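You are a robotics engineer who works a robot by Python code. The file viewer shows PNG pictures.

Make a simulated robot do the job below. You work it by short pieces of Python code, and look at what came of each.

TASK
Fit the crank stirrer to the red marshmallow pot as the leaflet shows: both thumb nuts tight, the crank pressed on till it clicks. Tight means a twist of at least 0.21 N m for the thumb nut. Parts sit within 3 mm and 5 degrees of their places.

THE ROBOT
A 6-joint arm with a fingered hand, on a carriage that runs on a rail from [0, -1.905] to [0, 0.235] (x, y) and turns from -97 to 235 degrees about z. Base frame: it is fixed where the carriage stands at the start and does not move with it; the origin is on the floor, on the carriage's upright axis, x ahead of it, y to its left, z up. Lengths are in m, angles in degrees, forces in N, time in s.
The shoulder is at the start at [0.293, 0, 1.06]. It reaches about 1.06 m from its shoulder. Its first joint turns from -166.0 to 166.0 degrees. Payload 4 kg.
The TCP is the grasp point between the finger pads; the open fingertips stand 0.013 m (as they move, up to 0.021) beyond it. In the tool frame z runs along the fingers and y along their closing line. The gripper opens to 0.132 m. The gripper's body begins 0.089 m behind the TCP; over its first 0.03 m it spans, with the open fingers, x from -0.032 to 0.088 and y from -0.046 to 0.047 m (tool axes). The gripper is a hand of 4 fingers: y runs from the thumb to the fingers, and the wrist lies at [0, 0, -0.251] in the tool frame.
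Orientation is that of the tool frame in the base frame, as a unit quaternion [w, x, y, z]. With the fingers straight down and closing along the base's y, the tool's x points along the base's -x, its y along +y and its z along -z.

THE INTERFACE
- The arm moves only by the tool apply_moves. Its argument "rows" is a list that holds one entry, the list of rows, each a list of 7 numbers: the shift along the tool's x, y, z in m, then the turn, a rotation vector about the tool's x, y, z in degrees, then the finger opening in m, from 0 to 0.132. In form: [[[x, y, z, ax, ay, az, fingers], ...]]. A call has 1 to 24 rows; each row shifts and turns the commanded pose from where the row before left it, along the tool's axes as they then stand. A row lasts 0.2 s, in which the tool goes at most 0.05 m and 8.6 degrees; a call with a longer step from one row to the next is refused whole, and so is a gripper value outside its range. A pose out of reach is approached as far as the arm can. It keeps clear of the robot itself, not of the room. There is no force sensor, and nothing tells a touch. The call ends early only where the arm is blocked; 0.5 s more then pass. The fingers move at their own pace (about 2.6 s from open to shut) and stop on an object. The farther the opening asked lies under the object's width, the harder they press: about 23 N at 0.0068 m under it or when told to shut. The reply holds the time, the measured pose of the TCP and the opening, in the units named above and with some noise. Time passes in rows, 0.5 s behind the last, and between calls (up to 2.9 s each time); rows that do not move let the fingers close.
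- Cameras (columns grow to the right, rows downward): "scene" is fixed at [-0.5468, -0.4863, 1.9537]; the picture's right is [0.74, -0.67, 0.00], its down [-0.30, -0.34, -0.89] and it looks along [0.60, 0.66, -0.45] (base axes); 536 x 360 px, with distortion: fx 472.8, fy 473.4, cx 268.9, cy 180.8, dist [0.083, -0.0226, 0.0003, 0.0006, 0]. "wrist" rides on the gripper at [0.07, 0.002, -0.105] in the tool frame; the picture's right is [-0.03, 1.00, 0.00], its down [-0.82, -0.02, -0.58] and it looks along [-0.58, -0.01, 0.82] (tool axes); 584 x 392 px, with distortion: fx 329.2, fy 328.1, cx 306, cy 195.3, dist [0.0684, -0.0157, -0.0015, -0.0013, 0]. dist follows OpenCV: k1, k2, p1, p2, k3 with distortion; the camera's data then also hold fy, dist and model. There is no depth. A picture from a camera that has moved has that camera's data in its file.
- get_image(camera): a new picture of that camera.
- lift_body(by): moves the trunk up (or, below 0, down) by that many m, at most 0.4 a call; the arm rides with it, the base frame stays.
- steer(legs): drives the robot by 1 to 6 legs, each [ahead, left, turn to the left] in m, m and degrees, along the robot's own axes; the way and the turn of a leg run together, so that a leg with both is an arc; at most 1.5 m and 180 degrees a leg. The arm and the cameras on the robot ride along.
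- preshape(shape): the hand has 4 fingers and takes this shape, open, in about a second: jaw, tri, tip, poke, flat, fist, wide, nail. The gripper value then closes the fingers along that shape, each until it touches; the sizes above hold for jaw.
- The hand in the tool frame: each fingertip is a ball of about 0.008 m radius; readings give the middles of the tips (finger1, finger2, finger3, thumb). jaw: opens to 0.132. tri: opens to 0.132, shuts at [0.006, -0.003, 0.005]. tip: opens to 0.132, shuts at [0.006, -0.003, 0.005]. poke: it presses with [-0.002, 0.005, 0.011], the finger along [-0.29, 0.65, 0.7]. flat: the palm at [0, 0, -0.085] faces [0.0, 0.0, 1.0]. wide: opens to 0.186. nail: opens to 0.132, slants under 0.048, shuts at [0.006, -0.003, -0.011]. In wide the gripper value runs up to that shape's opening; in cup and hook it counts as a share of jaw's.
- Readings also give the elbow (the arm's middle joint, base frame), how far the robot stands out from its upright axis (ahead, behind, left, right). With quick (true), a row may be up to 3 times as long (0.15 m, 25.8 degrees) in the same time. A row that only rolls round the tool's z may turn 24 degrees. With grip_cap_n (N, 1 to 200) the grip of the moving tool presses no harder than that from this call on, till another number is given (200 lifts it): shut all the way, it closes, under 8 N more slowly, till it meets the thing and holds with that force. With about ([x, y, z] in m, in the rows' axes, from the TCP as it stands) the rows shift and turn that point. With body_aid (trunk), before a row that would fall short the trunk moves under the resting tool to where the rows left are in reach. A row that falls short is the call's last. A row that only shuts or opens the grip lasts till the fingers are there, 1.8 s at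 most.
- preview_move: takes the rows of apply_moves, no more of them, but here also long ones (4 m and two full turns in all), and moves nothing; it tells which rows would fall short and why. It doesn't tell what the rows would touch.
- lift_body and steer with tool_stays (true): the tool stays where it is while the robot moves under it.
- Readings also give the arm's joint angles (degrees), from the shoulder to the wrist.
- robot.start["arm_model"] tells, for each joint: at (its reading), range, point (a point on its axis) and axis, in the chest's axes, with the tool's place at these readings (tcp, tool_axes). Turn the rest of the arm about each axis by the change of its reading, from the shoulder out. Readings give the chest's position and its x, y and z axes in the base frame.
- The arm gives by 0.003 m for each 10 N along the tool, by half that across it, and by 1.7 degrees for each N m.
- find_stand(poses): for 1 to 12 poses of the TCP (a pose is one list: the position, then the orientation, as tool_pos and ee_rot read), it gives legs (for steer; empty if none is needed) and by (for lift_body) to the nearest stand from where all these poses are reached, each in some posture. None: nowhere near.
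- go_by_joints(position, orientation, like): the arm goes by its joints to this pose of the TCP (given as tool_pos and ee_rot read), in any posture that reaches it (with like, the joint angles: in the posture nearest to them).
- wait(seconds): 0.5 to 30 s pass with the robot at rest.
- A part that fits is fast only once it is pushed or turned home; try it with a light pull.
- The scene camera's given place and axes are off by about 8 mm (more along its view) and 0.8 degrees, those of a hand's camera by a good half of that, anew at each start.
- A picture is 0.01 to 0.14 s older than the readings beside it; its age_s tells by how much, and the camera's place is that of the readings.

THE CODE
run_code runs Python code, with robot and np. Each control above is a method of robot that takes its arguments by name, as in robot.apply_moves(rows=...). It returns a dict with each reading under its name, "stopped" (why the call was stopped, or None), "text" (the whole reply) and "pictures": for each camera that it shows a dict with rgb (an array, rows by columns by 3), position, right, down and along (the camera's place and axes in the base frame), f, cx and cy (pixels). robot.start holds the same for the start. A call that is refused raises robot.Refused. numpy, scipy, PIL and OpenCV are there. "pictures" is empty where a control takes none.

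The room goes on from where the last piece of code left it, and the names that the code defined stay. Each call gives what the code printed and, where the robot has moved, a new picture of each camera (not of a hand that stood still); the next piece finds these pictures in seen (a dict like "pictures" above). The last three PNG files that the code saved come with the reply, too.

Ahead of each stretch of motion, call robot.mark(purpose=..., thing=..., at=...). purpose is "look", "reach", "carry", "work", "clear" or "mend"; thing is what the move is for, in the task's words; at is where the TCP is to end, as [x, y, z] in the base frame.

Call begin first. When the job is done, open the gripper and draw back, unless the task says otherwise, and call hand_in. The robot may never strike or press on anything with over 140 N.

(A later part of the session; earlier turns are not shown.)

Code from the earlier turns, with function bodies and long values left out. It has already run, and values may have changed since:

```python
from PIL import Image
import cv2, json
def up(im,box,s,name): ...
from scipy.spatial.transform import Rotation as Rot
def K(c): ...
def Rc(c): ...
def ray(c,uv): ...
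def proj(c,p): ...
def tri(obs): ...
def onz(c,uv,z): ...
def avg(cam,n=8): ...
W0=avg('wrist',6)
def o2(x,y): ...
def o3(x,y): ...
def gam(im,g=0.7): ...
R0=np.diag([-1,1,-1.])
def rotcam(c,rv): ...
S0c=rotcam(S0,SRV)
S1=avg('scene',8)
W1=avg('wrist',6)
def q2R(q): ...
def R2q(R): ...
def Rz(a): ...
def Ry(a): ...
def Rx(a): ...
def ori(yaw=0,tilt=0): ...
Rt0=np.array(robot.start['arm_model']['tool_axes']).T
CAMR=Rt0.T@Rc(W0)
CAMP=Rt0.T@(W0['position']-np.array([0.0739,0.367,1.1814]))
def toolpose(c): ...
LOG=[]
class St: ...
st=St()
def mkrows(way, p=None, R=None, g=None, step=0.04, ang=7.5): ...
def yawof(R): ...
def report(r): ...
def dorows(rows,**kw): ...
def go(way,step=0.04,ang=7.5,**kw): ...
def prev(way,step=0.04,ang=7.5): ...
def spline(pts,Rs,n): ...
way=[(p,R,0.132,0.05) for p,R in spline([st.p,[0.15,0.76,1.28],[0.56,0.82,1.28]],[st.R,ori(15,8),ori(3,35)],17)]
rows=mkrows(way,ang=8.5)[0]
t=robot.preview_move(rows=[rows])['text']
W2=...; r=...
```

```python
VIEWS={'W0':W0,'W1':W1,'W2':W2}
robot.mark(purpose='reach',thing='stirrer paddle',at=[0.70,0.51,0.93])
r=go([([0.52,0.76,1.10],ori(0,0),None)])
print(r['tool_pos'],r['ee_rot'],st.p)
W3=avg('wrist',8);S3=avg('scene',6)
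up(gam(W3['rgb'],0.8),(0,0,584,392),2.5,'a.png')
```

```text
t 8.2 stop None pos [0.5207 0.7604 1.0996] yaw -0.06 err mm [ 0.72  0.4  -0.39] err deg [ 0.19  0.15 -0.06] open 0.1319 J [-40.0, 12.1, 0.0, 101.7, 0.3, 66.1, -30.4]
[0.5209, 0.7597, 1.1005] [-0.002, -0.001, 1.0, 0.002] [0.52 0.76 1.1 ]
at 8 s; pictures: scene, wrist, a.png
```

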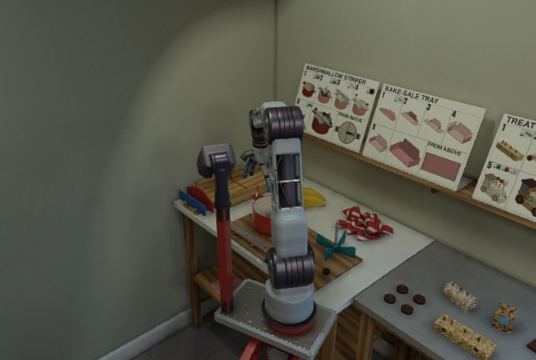

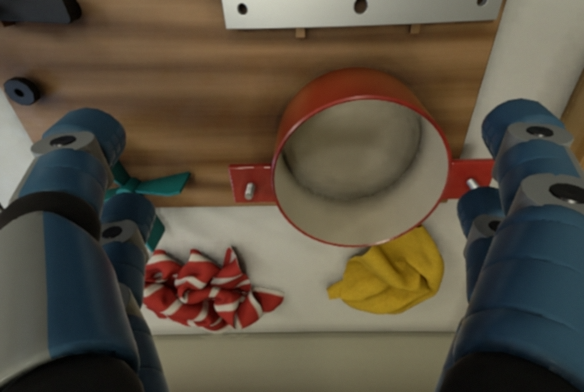

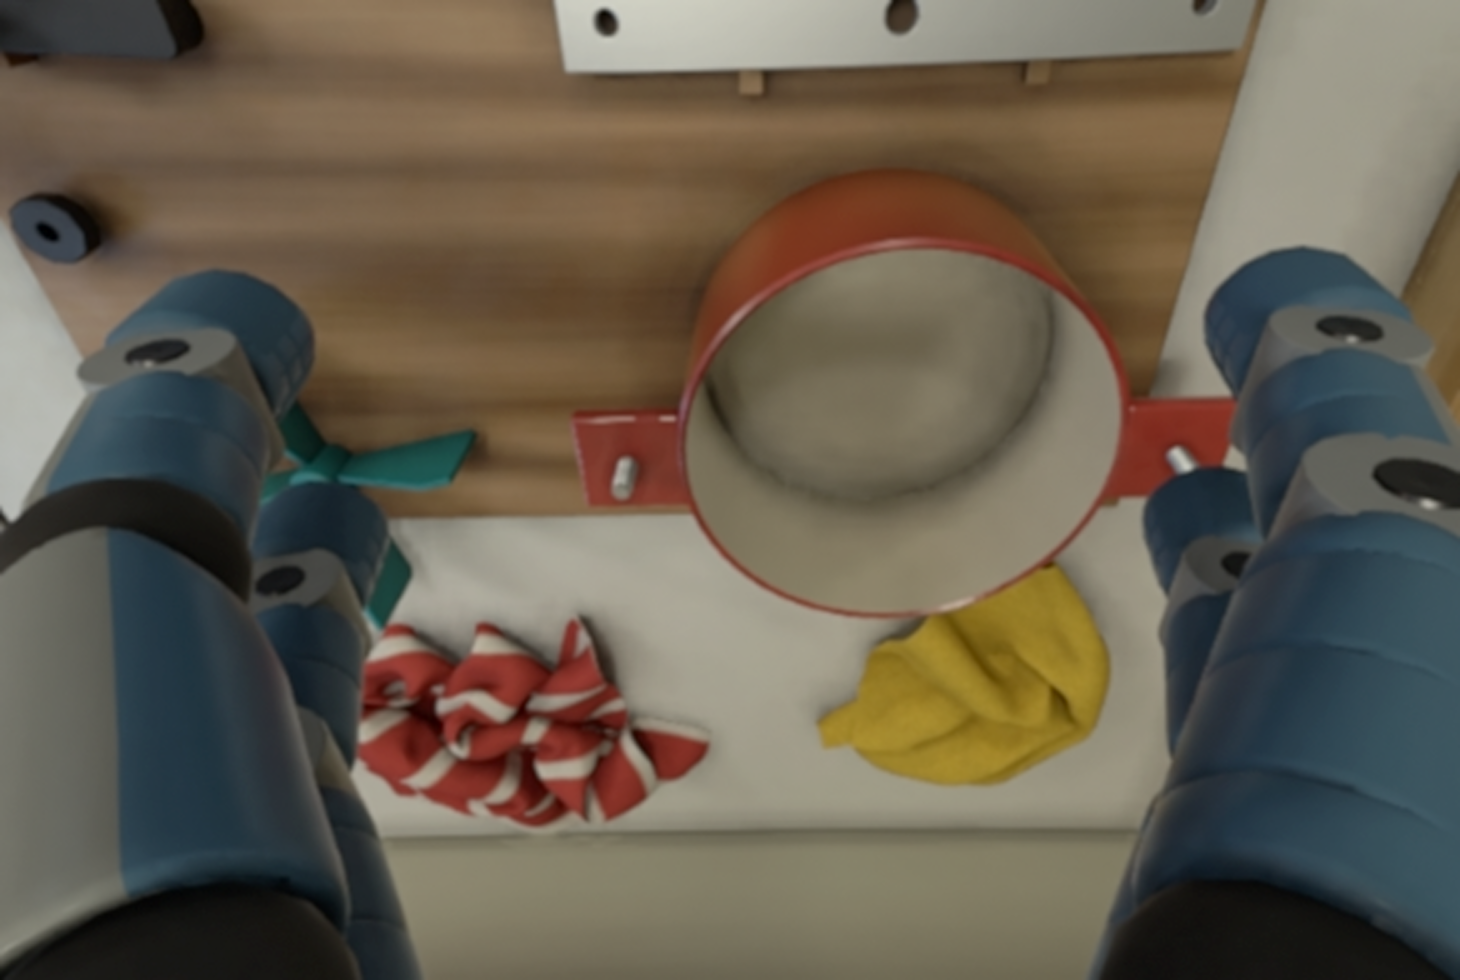

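```python
VIEWS['W3']=W3
POSE={'W0':(np.array([0.0739,0.367,1.1814]),R0.copy()),'W1':(np.array([-0.0545,0.608,1.1814]),ori(19.78)),'W3':(st.p.copy(),st.R.copy())}
r=robot.preshape(shape='tri');print(r['text'])
r=go([([0.63,0.53,1.03],ori(0,0),0.132)])
print(r['tool_pos'],r['ee_rot'],st.p,r['fingertips'])
def snap(name,n=8):
    c=avg('wrist',n);VIEWS[name]=c;POSE[name]=(st.p.copy(),st.R.copy());return c
W4=snap('W4');S4=avg('scene',6)
up(gam(W4['rgb'],0.8),(0,0,584,392),2.5,'a.png')
```

```text
t: 9.1
tool_pos: [0.5208, 0.7597, 1.1005]
ee_rot: [-0.002, -0.001, 1.0, 0.002]
opening: 0.1319
shape: tri
fingertips: [[0.0169, 0.0742, 0.0051], [-0.018, 0.0747, 0.0047], [-0.0186, -0.074, 0.0045], [0.0182, -0.0739, 0.0055]]
joint angles: [-40.0, 12.1, 0.0, 101.7, 0.3, 66.1, -30.4]
elbow: [0.3402, 0.4484, 1.4655]
trunk travel left (down, up): [-0.375, 0.253]
robot x, y, heading: [-0.0005, 0.2354, 20.1]
stands out: [0.726, 0.927, 0.402, 2.277]
chest position: [0.2759, 0.3372, 1.0592]
chest axes: [[0.9409, 0.3386, 0.0], [-0.3386, 0.9409, 0.0], [0.0, 0.0, 1.0]]
t 11.0 stop None pos [0.6309 0.53   1.0285] yaw 0.08 err mm [ 0.95  0.02 -1.47] err deg [ 0.17 -0.03  0.08] open 0.1319 J [-8.7, 5.5, 0.0, 122.1, 0.2, 52.4, -61.8]
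[0.6302, 0.5294, 1.0294] [-0.001, -0.001, 1.0, 0.001] [0.63 0.53 1.03] [[0.0169, 0.0742, 0.0051], [-0.018, 0.0747, 0.0047], [-0.0186, -0.074, 0.0045], [0.0182, -0.0739, 0.0055]]
at 11 s; pictures: scene, wrist, a.png
```

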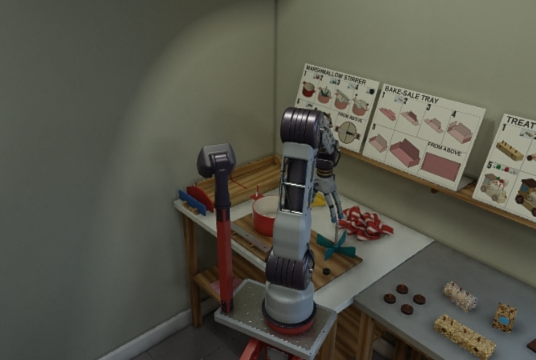

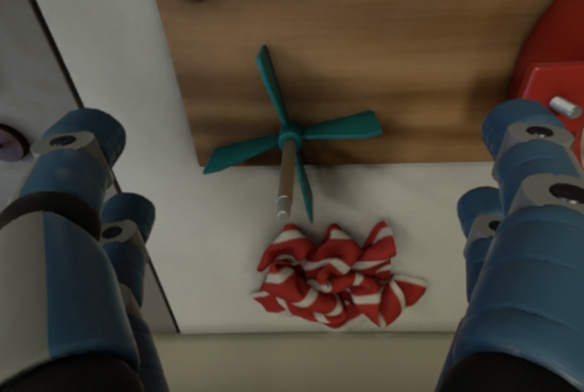

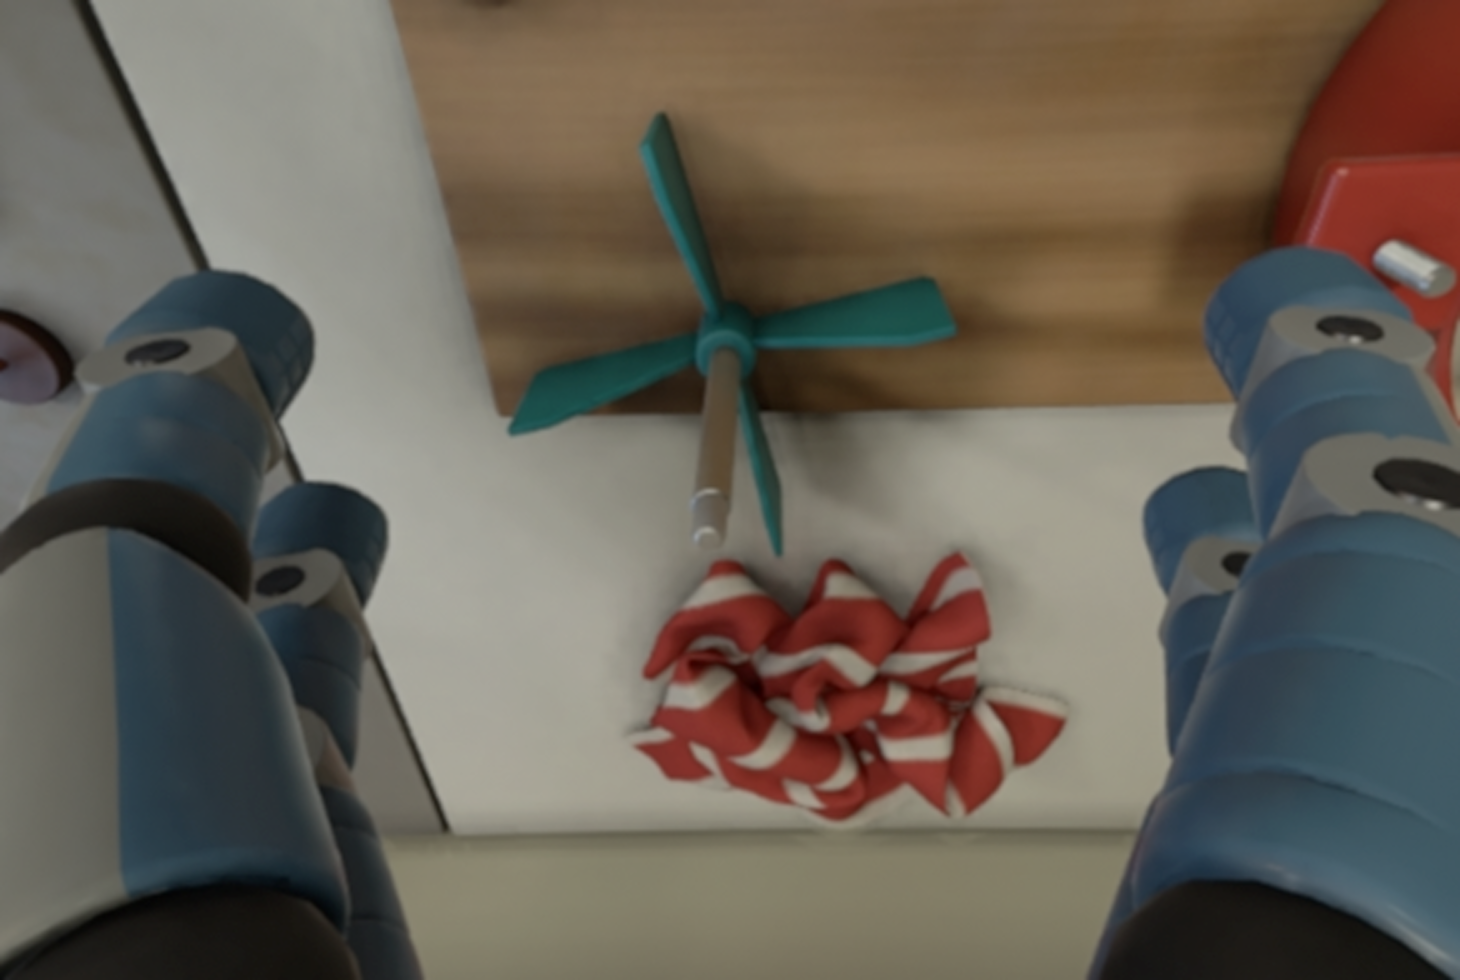

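```python
from PIL import ImageDraw
def zoom(c,u,v,h=20,s=10,g=0.75,marks=None,label='',hv=None,stretch=False):
    hv=hv or h
    u0,v0=int(round(u))-h,int(round(v))-hv
    im=cv2.copyMakeBorder(c['rgb'],200,200,200,200,cv2.BORDER_CONSTANT)
    a=im[v0+200:v0+200+2*hv,u0+200:u0+200+2*h].astype(np.float32)
    if stretch: a=np.clip((a-np.percentile(a,0.5))/(np.percentile(a,stretch if stretch is not True else 99.5)-np.percentile(a,0.5)),0,1)*255
    a=cv2.resize(a,None,fx=s,fy=s,interpolation=cv2.INTER_CUBIC)
    I=Image.fromarray(gam(np.clip(a,0,255),g));d=ImageDraw.Draw(I)
    stp=10 if h>12 else 5
    if h>60: stp=20
    for x in range(u0,u0+2*h):
        if x%stp==0: X=(x-u0+.5)*s; d.line([X,0,X,8],fill=(255,255,0)); d.text((X+2,8),str(x),fill=(255,255,0))
    for y in range(v0,v0+2*hv):
        if y%stp==0: Y=(y-v0+.5)*s; d.line([0,Y,8,Y],fill=(255,255,0)); d.text((10,Y-4),str(y),fill=(255,255,0))
    if marks is not None:
        for m in np.atleast_2d(marks):
            X,Y=(m[0]-u0+.5)*s,(m[1]-v0+.5)*s; d.ellipse([X-1.5,Y-1.5,X+1.5,Y+1.5],fill=(0,255,0))
    d.text((30,2*hv*s-14),label+' origin %d,%d x%g'%(u0,v0,s),fill=(255,255,255))
    return I
def sheet(L,name,cols=3):
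    w=max(i.size[0] for i in L);h=max(i.size[1] for i in L);rows=(len(L)+cols-1)//cols
    S=Image.new('RGB',(w*min(cols,len(L)),h*rows))
    for k,i in enumerate(L): S.paste(i,((k%cols)*w,(k//cols)*h))
    S.save(name)
sheet([zoom(W4,284,206,label='W4'),zoom(W4,565,107,label='W4'),zoom(W3,249,191,label='W3'),zoom(W3,472,184,label='W3'),zoom(W0,386,375,label='W0'),zoom(W1,246,376,label='W1')],'a.png')
sheet([zoom(W3,242,15,label='W3'),zoom(W3,360,12,label='W3'),zoom(W3,485,10,label='W3'),zoom(W1,268,300,label='W1'),zoom(W1,318,311,label='W1'),zoom(W1,365,321,label='W1')],'b.png')
```

```text
at 11 s; pictures: a.png, b.png
```

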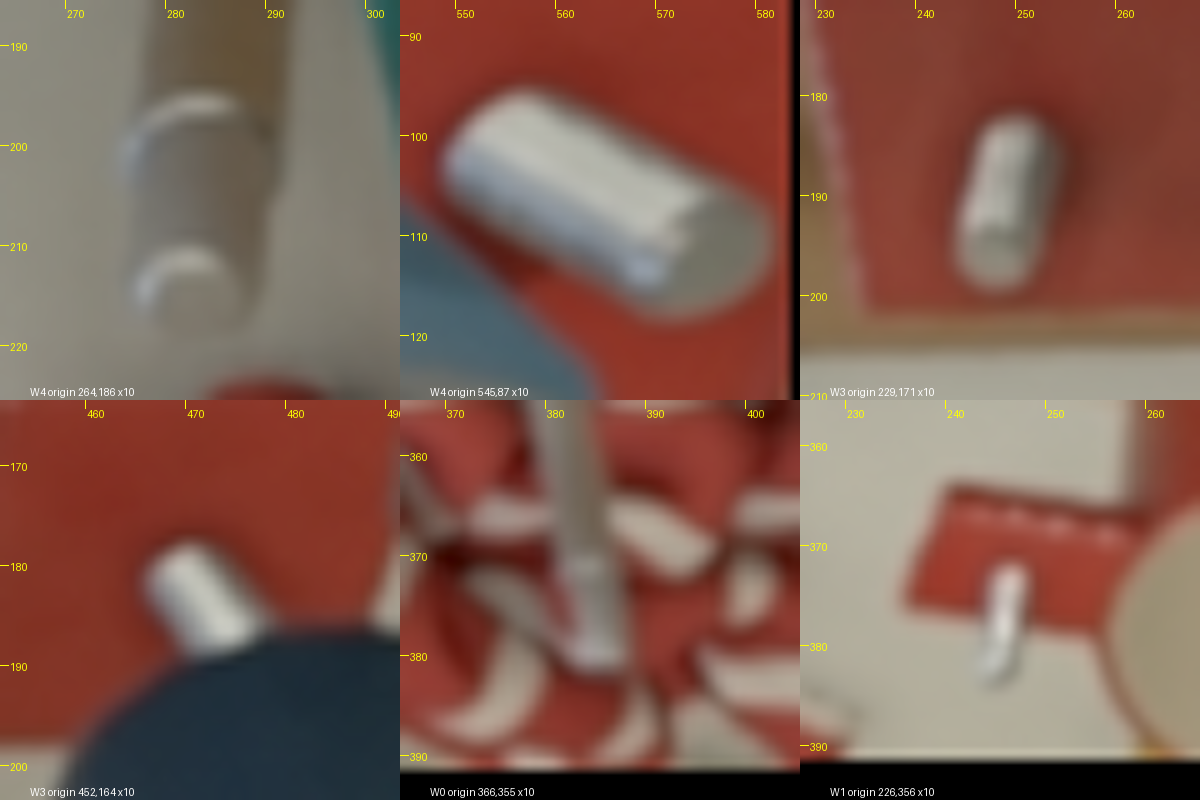

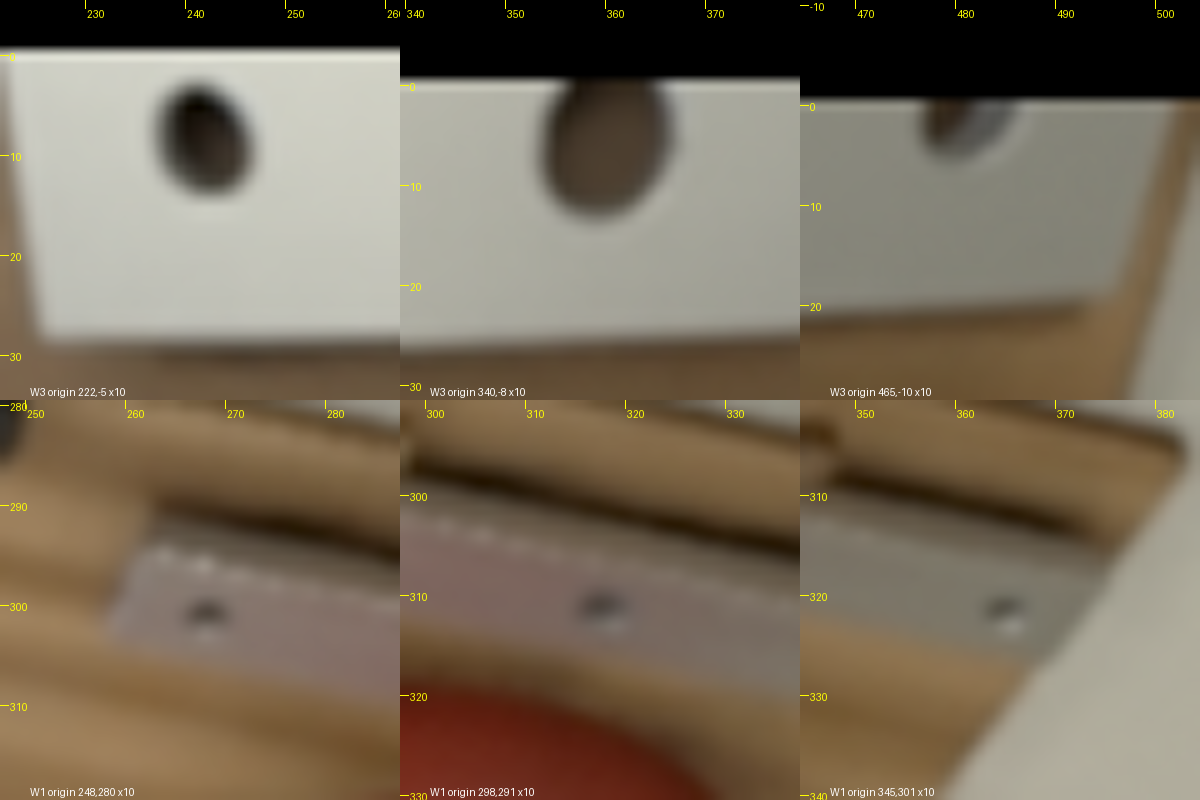

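```python
sheet([zoom(W4,199,168,h=15,label='W4'),zoom(W4,378,124,h=15,label='W4'),zoom(W4,263,55,h=15,label='W4'),zoom(W4,310,214,h=15,label='W4'),
       zoom(W0,338,332,h=15,label='W0'),zoom(W0,414,322,h=15,label='W0'),zoom(W0,371,302,h=15,label='W0'),zoom(W3,186,180,h=15,label='W3'),
       zoom(W4,420,286,h=15,label='W4'),zoom(W3,279,298,h=15,label='W3'),zoom(W2,237,44,h=15,label='W2'),zoom(W0,428,373,h=15,label='W0')],'a.png',4)
sheet([zoom(W3,21,92,label='W3'),zoom(W0,346,284,label='W0'),zoom(W0,452,242,label='W0'),zoom(W1,243,280,label='W1'),zoom(W1,345,385,label='W1'),zoom(W4,290,136,label='W4')],'b.png')
sheet([zoom(W4,62,141,label='W4'),zoom(W4,540,131,label='W4'),zoom(W4,112,232,label='W4'),zoom(W4,495,226,label='W4'),zoom(W4,177,330,label='W4'),zoom(W2,68,72,label='W2')],'c.png')
```

```text
at 11 s; pictures: a.png, b.png, c.png
```

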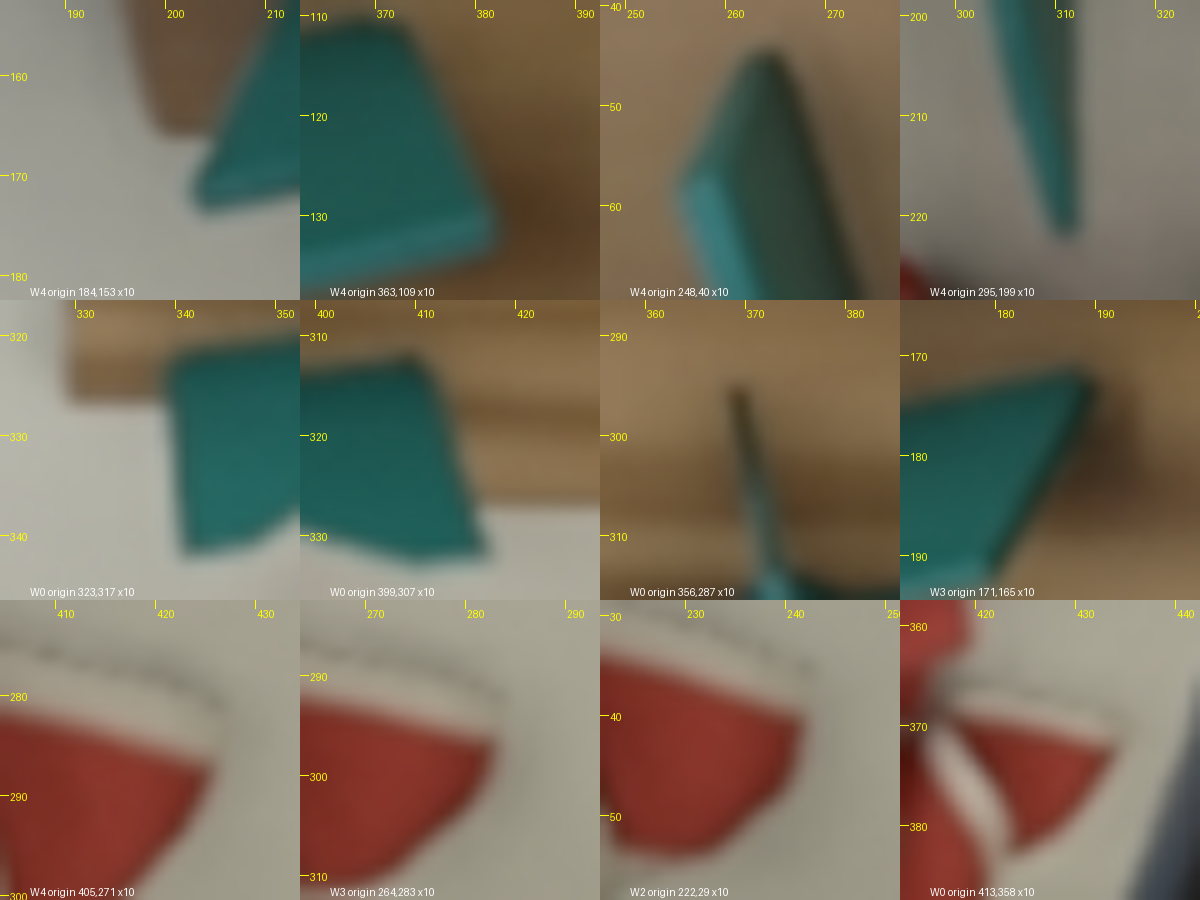

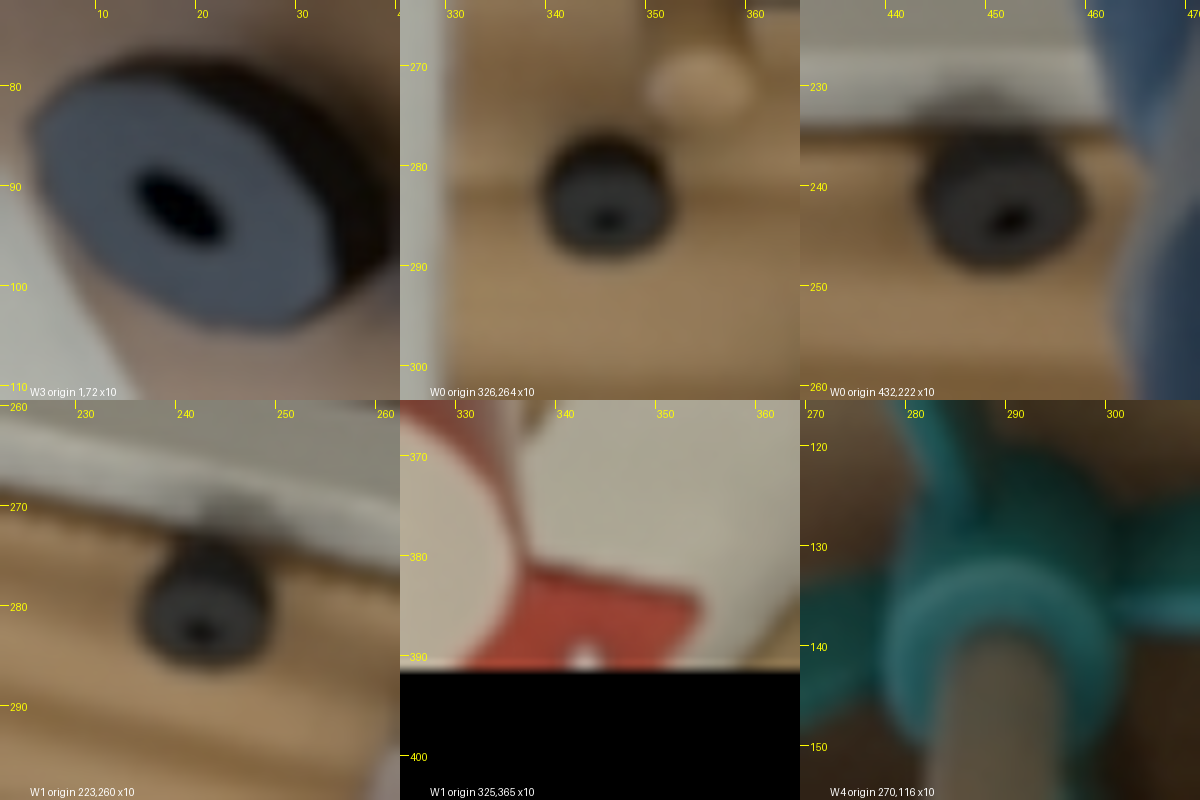

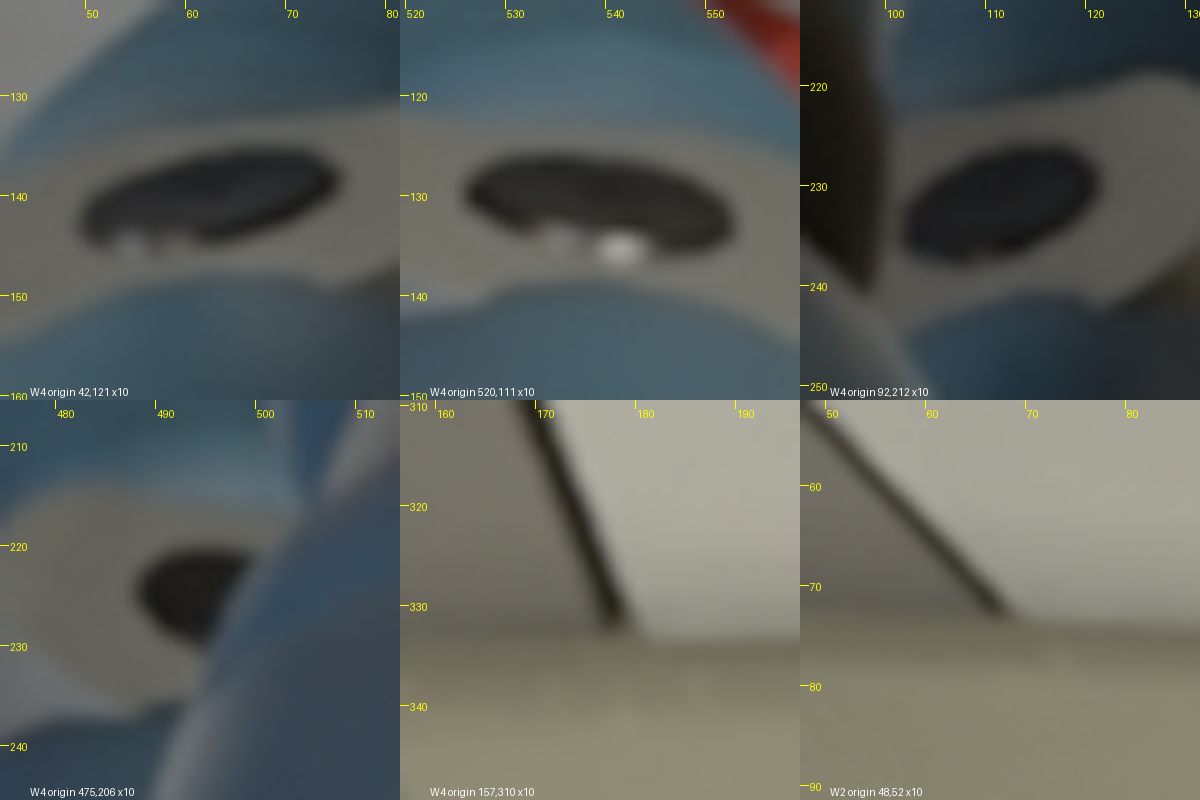

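```python
from scipy.optimize import least_squares
def fuse(c,r,cmd=None):
    p1,R1=toolpose(c);p2,R2=np.array(r['tool_pos']),q2R(r['ee_rot'])
    p=(p1+2*p2)/3
    return p,Rot.from_matrix([R1,R2]).mean().as_matrix()
# better nominal offset: mean of the given camera pose against the readings
def camoff():
    L=[(np.array(l[0]['tool_pos']),q2R(l[0]['ee_rot']),l[0]['pictures']['wrist']) for l in LOG if 'wrist' in l[0]['pictures']]
    L.append((np.array(robot.start['tool_pos']),R0,W0))
    ps=np.array([R.T@(c['position']-p) for p,R,c in L]);print(ps.mean(0),ps.std(0))
    return ps.mean(0),Rot.from_matrix([R.T@Rc(c) for p,R,c in L]).mean().as_matrix()
CAMP,CAMR=camoff()
POSE['W2']=fuse(W2,LOG[0][0]);POSE['W3']=fuse(W3,LOG[1][0]);POSE['W4']=fuse(W4,LOG[2][0])
OBS={
'studNtop':{'W4':(574.5,112),'W3':(247.8,196.2),'W1':(244.8,382.5)},
'studNbase':{'W4':(555.5,101.5),'W3':(249.9,185.5),'W1':(246.3,373.2)},
'studFbase':{'W3':(469.9,181.6),'W1':(343,390.3)},
'h1':{'W3':(241.9,8.5),'W1':(268.3,301.3)},'h2':{'W3':(360.1,5.7),'W1':(317.8,311.5)},'h3':{'W3':(481.3,0),'W1':(365,321.8)},
'bc':{'W4':(198.9,166.2),'W0':(329.2,326.8)},
'shaft':{'W4':(282.4,215),'W0':(385,379.8)},
'cloth':{'W4':(426.3,286.8),'W3':(283.3,296.3),'W2':(242.2,39.8),'W0':(434.6,372.0)},
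'nutB':{'W3':(18.6,92.2),'W0':(346.2,285.4)},
'nutA':{'W0':(452.5,243.4),'W1':(242.6,282.7)},
'tb':{'W4':(178,332.8),'W2':(68.3,73.5)},
'bl_my':{'W4':(203.2,172.5),'W0':(340.8,342)},
'bl_py':{'W4':(382,131.7),'W0':(417.6,332)},
'bl_py_b':{'W4':(372,110.8),'W0':(410.5,312),'W3':(189.5,171.8)},
'bl_mx_b':{'W4':(264.3,44.3),'W0':(369.3,295.3)},
}
HE=[CAMP.copy(),CAMR.copy()]
def mkcam(p,R,he=None,c0=W0):
    he=he or HE
    c=dict(c0);c['position']=p+R@he[0];c['right'],c['down'],c['along']=(R@he[1]).T;return c
TOOLOBS=[((62.4,140.4),(539.5,131.0)),((111.5,231.9),(497.5,225.8))]
PADJ={}
def BA(verbose=True,sp=0.0006,sr=0.08):
    names=[n for n in OBS if len(OBS[n])>1];views=sorted({v for n in names for v in OBS[n]})
    X0=[tri([(mkcam(*POSE[v]),uv) for v,uv in OBS[n].items()])[0] for n in names]
    x0=np.r_[np.zeros(6),np.zeros(6*len(views)),np.ravel(X0),0.03,0.06,-0.03]
    def unpack(x):
        he=[CAMP+x[:3],Rot.from_rotvec(x[3:6]).as_matrix()@CAMR]
        P={v:(POSE[v][0]+x[6+6*i:9+6*i],Rot.from_rotvec(x[9+6*i:12+6*i]).as_matrix()@POSE[v][1]) for i,v in enumerate(views)}
        return he,P,x[6+6*len(views):-3].reshape(-1,3),x[-3:]
    def res(x):
        he,P,X,d=unpack(x);out=[x[:3]/0.003,x[3:6]/np.radians(0.35)]
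        for i,v in enumerate(views):
            k=2 if v in('W0','W1') else 1
            out+= [x[6+6*i:9+6*i]/sp/k,x[9+6*i:12+6*i]/np.radians(sr)]
        for v in views:
            c=mkcam(*P[v],he);idx=[i for i,n in enumerate(names) if v in OBS[n]]
            out.append((proj(c,X[idx])-np.array([OBS[names[i]][v] for i in idx])).ravel()/0.4)
        c=mkcam(np.zeros(3),np.eye(3),he)
        T=[[d[0],-d[1],d[2]],[d[0],d[1],d[2]],[d[0]-.036,-d[1],d[2]],[d[0]-.036,d[1],d[2]]]
        out.append((proj(c,T)-np.array(TOOLOBS).reshape(4,2)).ravel()/2.0)
        return np.concatenate(out)
    s=least_squares(res,x0,x_scale=0.001,loss='soft_l1',f_scale=2)
    he,P,X,d=unpack(s.x);HE[:]=he;PADJ.update(P)
    cov=np.linalg.inv(s.jac.T@s.jac);sd=np.sqrt(np.diag(cov))
    print('cost',s.cost,'HE dp mm',s.x[:3]*1e3,'+-',sd[:3]*1e3,'dr',np.degrees(s.x[3:6]),'+-',np.degrees(sd[3:6]),'disc',d)
    out={}
    for i,n in enumerate(names):
        out[n]=X[i]
        if verbose: print(n,X[i],{v:np.round(proj(mkcam(*P[v]),X[i])[0]-uv,1).tolist() for v,uv in OBS[n].items()})
    if verbose:
        for i,v in enumerate(views): print(v,np.round(s.x[6+6*i:9+6*i]*1e3,2),np.round(np.degrees(s.x[9+6*i:12+6*i]),2))
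    return out
PT=BA()
def cam(v):
    c=mkcam(*PADJ.get(v,POSE[v]));c['rgb']=VIEWS[v]['rgb'];return c
```

```text
[ 0.0705 -0.0005 -0.1048] [0. 0. 0.]
cost 8.303353591733766 HE dp mm [ 0.4612  4.2869 -0.7638] +- [2.5573 0.5084 2.2348] dr [ 0.4032 -0.3267  0.0785] +- [0.1555 0.1196 0.0985] disc [ 0.0282  0.0683 -0.0162]
studNtop [0.6457 0.6985 0.9296] {'W4': [0.0, 0.1], 'W3': [-0.1, -0.3], 'W1': [0.2, 0.1]}
studNbase [0.6456 0.6982 0.9106] {'W4': [-0.1, -0.1], 'W3': [0.1, 0.1], 'W1': [0.0, 0.3]}
studFbase [0.6454 0.9307 0.9116] {'W3': [0.1, 0.0], 'W1': [-0.1, -0.0]}
h1 [0.4902 0.6992 0.8301] {'W3': [-0.0, 0.0], 'W1': [0.0, -0.0]}
h2 [0.4904 0.8151 0.8296] {'W3': [-0.0, 0.0], 'W1': [0.0, 0.0]}
h3 [0.4904 0.9307 0.83  ] {'W3': [0.1, 0.0], 'W1': [-0.2, -0.1]}
bc [0.7497 0.4052 0.8079] {'W4': [0.1, -0.1], 'W0': [-0.2, 0.2]}
shaft [0.7085 0.5116 0.9505] {'W4': [-0.1, 0.1], 'W0': [0.5, -0.3]}
cloth [0.9761 0.7068 0.8002] {'W4': [0.1, 0.2], 'W3': [0.1, 0.1], 'W2': [-0.2, -0.0], 'W0': [-0.1, -0.3]}
nutB [0.5716 0.4386 0.8255] {'W3': [-0.0, 0.1], 'W0': [0.1, -0.1]}
nutA [0.4503 0.6325 0.8272] {'W0': [0.0, 0.1], 'W1': [-0.0, -0.1]}
tb [1.1068 0.2888 0.789 ] {'W4': [0.0, -0.0], 'W2': [-0.0, 0.0]}
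bl_my [0.7256 0.4287 0.8615] {'W4': [0.1, -0.1], 'W0': [-0.2, 0.2]}
bl_py [0.687  0.5969 0.8604] {'W4': [0.1, -0.0], 'W0': [-0.2, 0.0]}
bl_py_b [0.6869 0.5954 0.8106] {'W4': [-0.2, -0.0], 'W0': [0.3, 0.2], 'W3': [0.1, -0.1]}
bl_mx_b [0.6225 0.493  0.8126] {'W4': [0.1, -0.0], 'W0': [-0.2, 0.1]}
W0 [ 0.33 -0.14  0.18] [-0.03  0.   -0.02]
W1 [ 0.4  -0.22  0.28] [-0.02 -0.03 -0.01]
W2 [-0.05 -0.2   0.01] [-0.03  0.   -0.03]
W3 [-0.25  0.55 -0.02] [0.05 0.01 0.03]
W4 [ 0.12 -0.22 -0.1 ] [ 0.02 -0.01 -0.  ]
at 11 s; pictures: none, as the robot has not moved
```

```python
c=cam('W4')
for uv in [(283,195.5),(282.5,210.8),(289.5,131.5)]:
    o,d=ray(c,uv); print(uv,[o+d*(x-o[0])/d[0] for x in (0.7075-0.005,0.7075-0.004,0.7075-0.011)])
print('hub top c',[onz(c,(289.8,142),z) for z in (0.83,0.835,0.84)])
SH=np.array([0.7075,0.512,0.0]);yw=12.9
def tcp_for(pt,R,off): return np.array(pt)-R@np.array(off)
g=tcp_for(SH+[0,0,0.927],ori(yw),[0.006,-0.003,0.005]);print(g)
r=go([(g+[-0.004,0,0.05],ori(yw),0.05,0.025),(g,None,0.045,0.015)])
print(r['tool_pos'],r['ee_rot'],st.p,r['fingertips'])
def snap(name,n=8):
    c=avg('wrist',n);VIEWS[name]=c;POSE[name]=fuse(c,st.r);CMD[name]=(st.p.copy(),st.R.copy());return c
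CMD={}
W5=snap('W5')
up(gam(W5['rgb'],0.8),(0,0,584,392),2.5,'a.png')
```

```text
(283, 195.5) [array([0.7025, 0.5115, 0.9345]), array([0.7035, 0.5114, 0.9331]), array([0.6965, 0.5124, 0.943 ])]
(282.5, 210.8) [array([0.7025, 0.5123, 0.9531]), array([0.7035, 0.5122, 0.9518]), array([0.6965, 0.5132, 0.9607])]
(289.5, 131.5) [array([0.7025, 0.5114, 0.8217]), array([0.7035, 0.5113, 0.8195]), array([0.6965, 0.5123, 0.8348])]
hub top c [array([0.7102, 0.5117, 0.83  ]), array([0.7077, 0.512 , 0.835 ]), array([0.7053, 0.5124, 0.84  ])]
[0.7127 0.5163 0.932 ]
t 13.1 stop None pos [0.7114 0.5196 0.9319] yaw 13.01 err mm [-1.3   3.35 -0.14] err deg [ 0.31 -0.06  0.11] open 0.0432 J [-2.5, 21.7, 0.0, 117.0, 0.5, 41.2, -81.1]
[0.7119, 0.5176, 0.9312] [0.001, -0.113, 0.994, 0.002] [0.7127 0.5163 0.932 ] [[0.0177, 0.026, 0.0048], [-0.0171, 0.026, 0.0039], [-0.0187, -0.0259, 0.0054], [0.0179, -0.0296, 0.0053]]
at 13 s; pictures: scene, wrist, a.png
```

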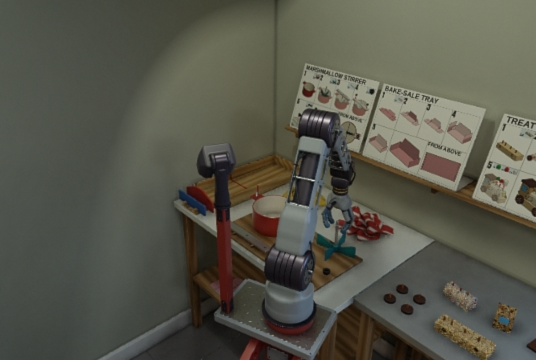

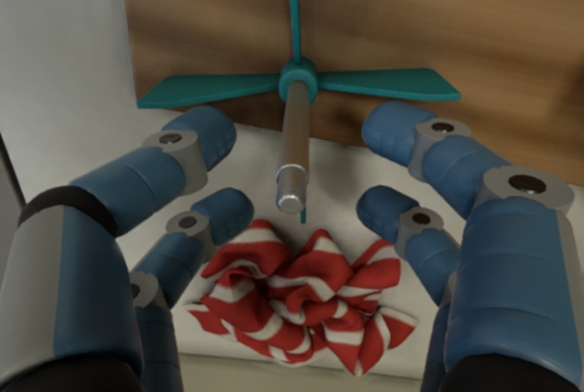

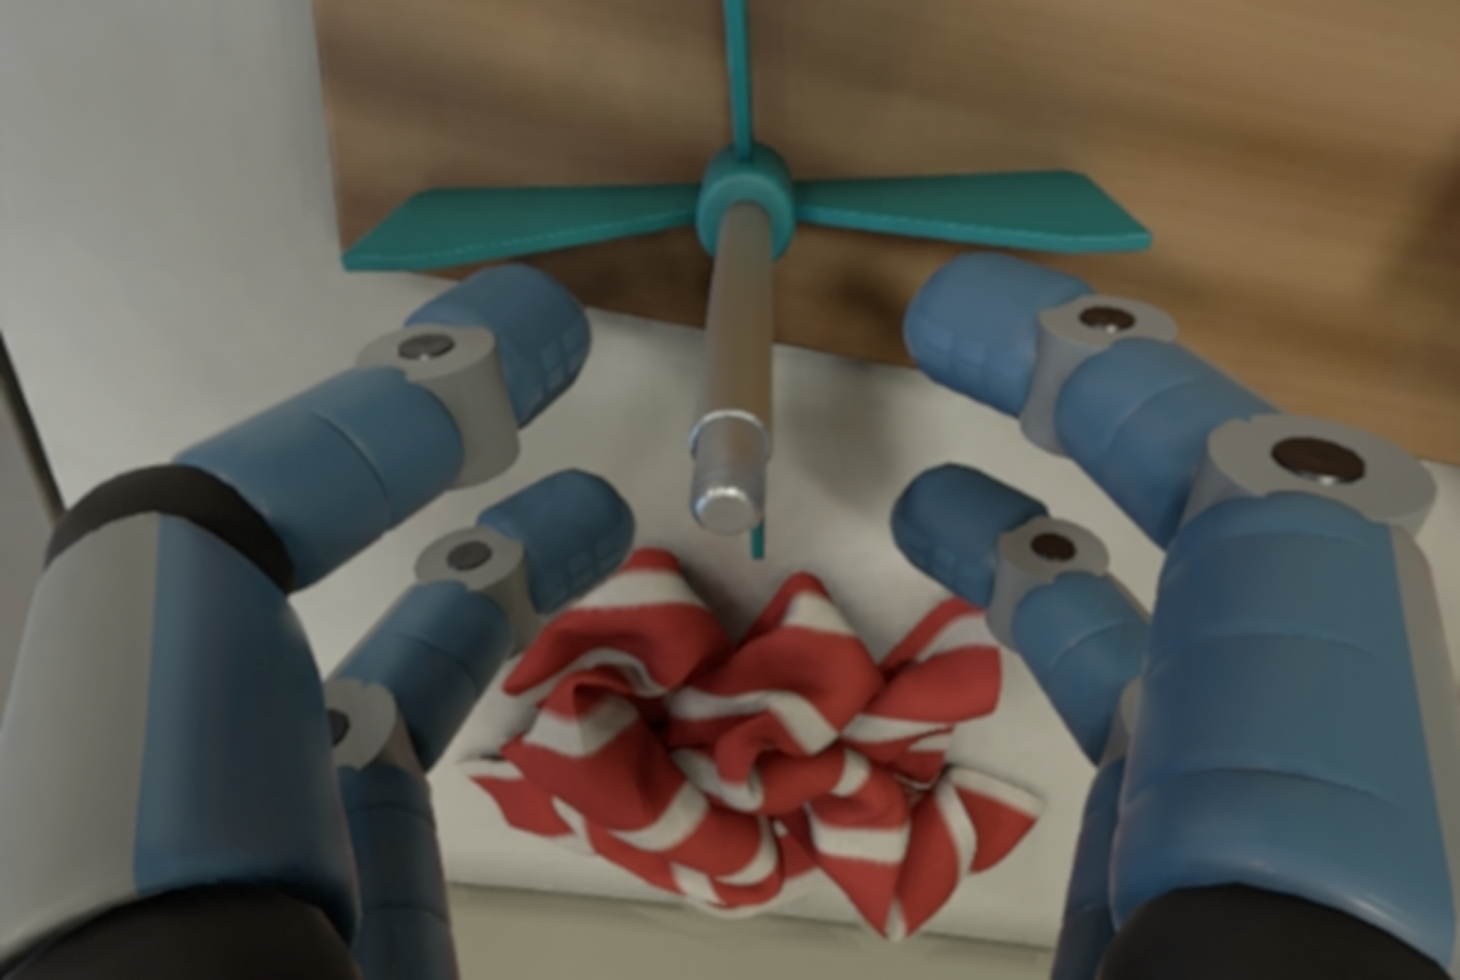

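```python
sheet([zoom(W5,290,200,label='W5'),zoom(W5,148,98,label='W5'),zoom(W5,445,83,label='W5'),zoom(W5,410,322,label='W5'),zoom(W5,298,82,h=25,s=8,label='W5'),zoom(W5,292,172,label='W5')],'a.png')
def overlay(c,curves,box,s,name,g=0.8,col=(255,255,0)):
    a=c['rgb'][box[1]:box[3],box[0]:box[2]]
    a=gam(cv2.resize(a,None,fx=s,fy=s,interpolation=cv2.INTER_CUBIC),g).copy()
    for cv in curves:
        u=(proj(c,cv)-np.array(box[:2])+.5)*s-.5
        if len(u)==1: cv2.circle(a,tuple(np.round(u[0]).astype(int)),2,col,-1)
        else: cv2.polylines(a,[np.round(u*16).astype(np.int32)],False,col,1,cv2.LINE_AA,4)
    if name: Image.fromarray(a).save(name)
    return Image.fromarray(a)
def circ(p,r,n=(0,0,1),N=60):
    n=np.array(n,float);n/=np.linalg.norm(n);a=np.cross(n,[1,0,0.1]);a/=np.linalg.norm(a);b=np.cross(n,a)
    t=np.linspace(0,2*np.pi,N);return np.array(p)+r*(np.outer(np.cos(t),a)+np.outer(np.sin(t),b))
ct=mkcam(np.zeros(3),np.eye(3));ct['rgb']=W5['rgb']
T=np.array(r['fingertips'])
overlay(ct,[circ(t,0.008,t-ct['position']) for t in T]+[[t] for t in T],(140,80,460,260),4,'b.png')
```

```text
at 13 s; pictures: a.png, b.png
```

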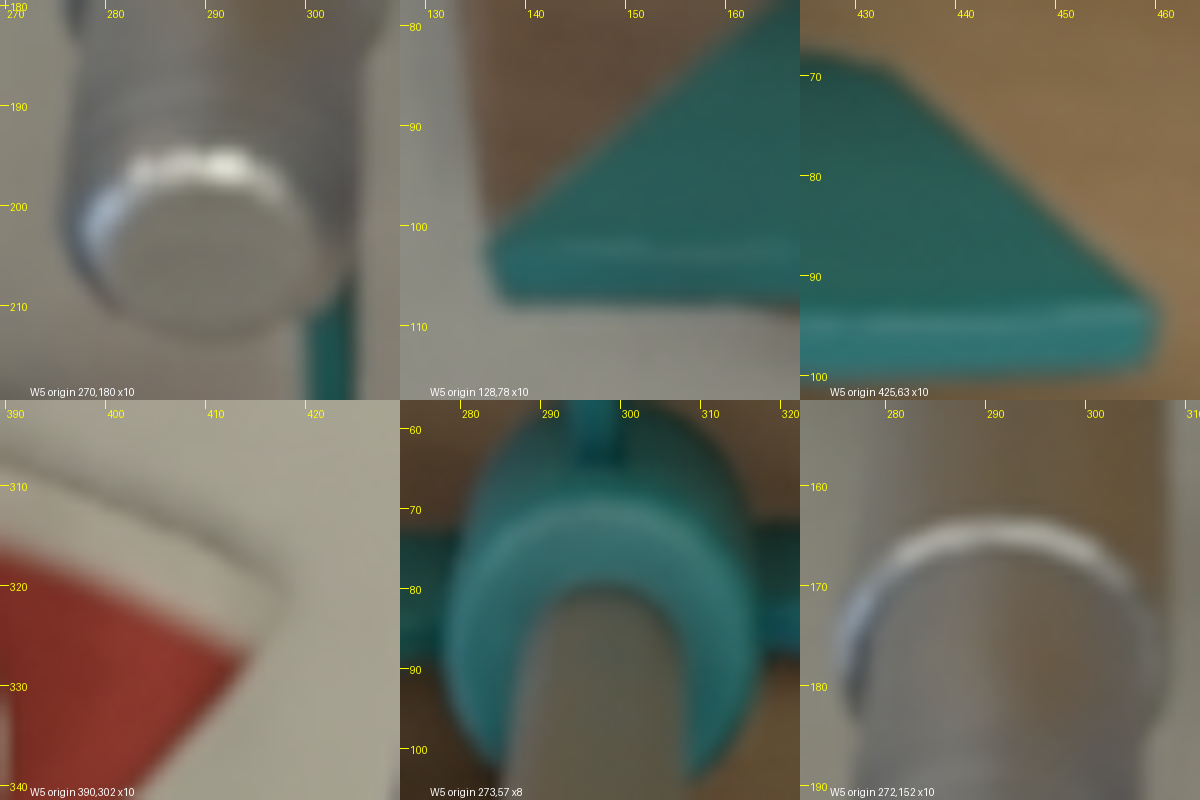

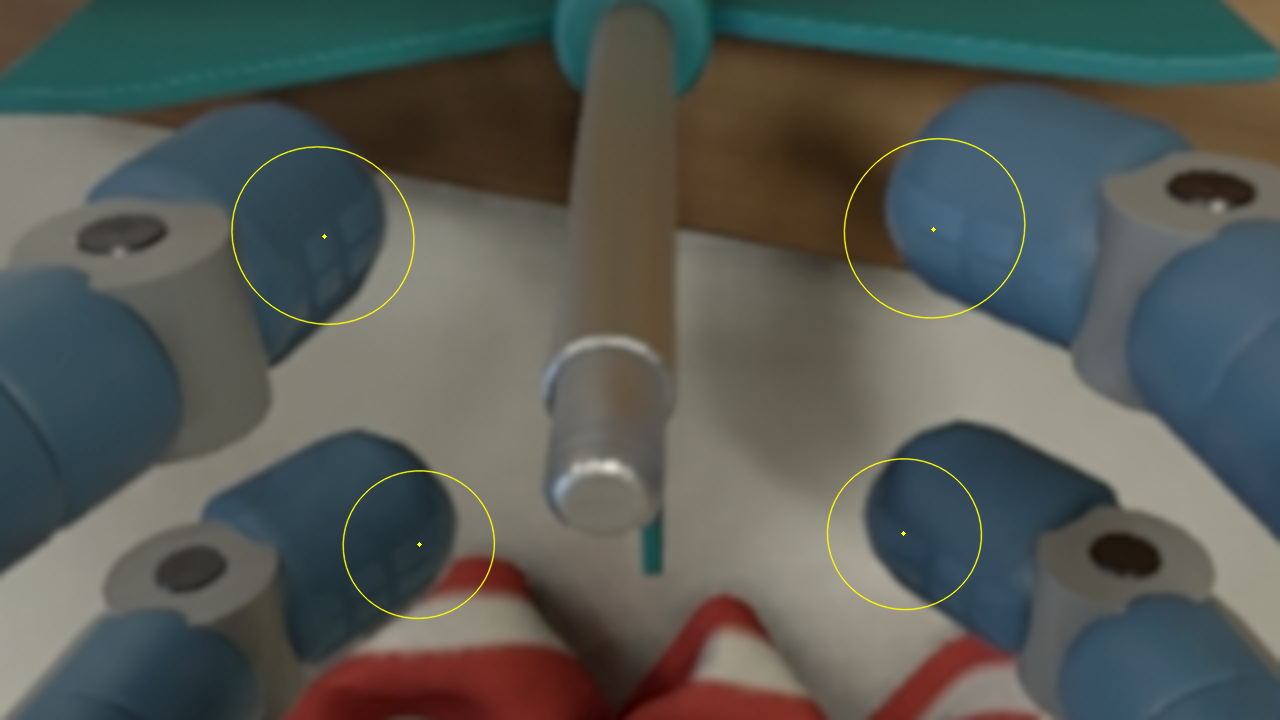

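```python
OBS['shaft']['W5']=(290.3,205.8)
OBS['cloth']['W5']=(414.3,327.0)
OBS['bl_my']['W5']=(136.8,105.2);OBS['bl_py']['W5']=(460,96.3);OBS['bl_py_b']['W5']=(433,69.0)
PT=BA()
sheet([zoom(W5,175,160,h=40,s=7,label='W5'),zoom(W5,437,150,h=40,s=7,label='W5'),zoom(W5,190,235,h=40,s=7,label='W5'),zoom(W5,420,235,h=40,s=7,label='W5')],'a.png',2)
p,R=PADJ['W5'];print('shaft in tool',R.T@(PT['shaft']-p))
```

```text
cost 17.603792981632658 HE dp mm [ 2.5452  4.2864 -0.6443] +- [2.1975 0.4623 2.1796] dr [ 0.4393 -0.3646  0.0531] +- [0.1402 0.1027 0.0862] disc [ 0.0303  0.0683 -0.0162]
studNtop [0.6429 0.6981 0.9306] {'W4': [0.0, 0.2], 'W3': [-0.1, -0.3], 'W1': [0.3, 0.1]}
studNbase [0.6427 0.6978 0.9116] {'W4': [-0.1, -0.1], 'W3': [0.1, 0.1], 'W1': [0.1, 0.3]}
studFbase [0.6425 0.9296 0.9125] {'W3': [0.1, 0.0], 'W1': [-0.2, -0.1]}
h1 [0.4879 0.6987 0.831 ] {'W3': [-0.0, 0.0], 'W1': [0.0, -0.0]}
h2 [0.4881 0.8144 0.8304] {'W3': [-0.0, 0.0], 'W1': [0.0, 0.0]}
h3 [0.4881 0.9297 0.8307] {'W3': [0.1, 0.0], 'W1': [-0.3, -0.1]}
bc [0.7467 0.4059 0.8093] {'W4': [0.1, -0.0], 'W0': [-0.1, 0.1]}
shaft [0.7046 0.5124 0.9525] {'W4': [0.1, 0.1], 'W0': [0.8, -0.1], 'W5': [-0.1, -0.1]}
cloth [0.973  0.7065 0.8013] {'W4': [-0.1, 0.4], 'W3': [0.2, 0.1], 'W2': [-0.2, -0.0], 'W0': [-0.4, -0.4], 'W5': [0.2, -0.1]}
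nutB [0.569  0.4389 0.827 ] {'W3': [-0.0, 0.0], 'W0': [0.0, -0.1]}
nutA [0.4468 0.6319 0.8292] {'W0': [0.0, 0.1], 'W1': [-0.0, -0.1]}
tb [1.1036 0.2897 0.7901] {'W4': [0.0, -0.0], 'W2': [-0.0, 0.0]}
bl_my [0.723  0.4292 0.8627] {'W4': [-0.1, 0.2], 'W0': [-0.2, 0.1], 'W5': [0.1, -0.1]}
bl_py [0.6841 0.5968 0.8611] {'W4': [-0.3, -0.2], 'W0': [-0.4, -0.2], 'W5': [0.2, 0.2]}
bl_py_b [0.6828 0.5958 0.814 ] {'W4': [0.5, -0.5], 'W0': [0.7, 0.6], 'W3': [-0.1, -0.1], 'W5': [-0.5, 0.1]}
bl_mx_b [0.62   0.4934 0.8138] {'W4': [0.1, -0.0], 'W0': [-0.2, 0.1]}
W0 [0.51 0.3  0.46] [-0.03 -0.   -0.01]
W1 [ 0.56 -0.08  0.2 ] [-0.02 -0.03 -0.  ]
W2 [-0.04 -0.23  0.01] [-0.04  0.   -0.03]
W3 [-0.58  0.23  0.07] [0.03 0.03 0.02]
W4 [-0.33  0.26  0.1 ] [ 0.02  0.01 -0.  ]
W5 [ 0.73 -0.32 -0.36] [ 0.03 -0.02  0.01]
shaft in tool [ 0.0089 -0.0035 -0.0215]
at 13 s; pictures: a.png
```

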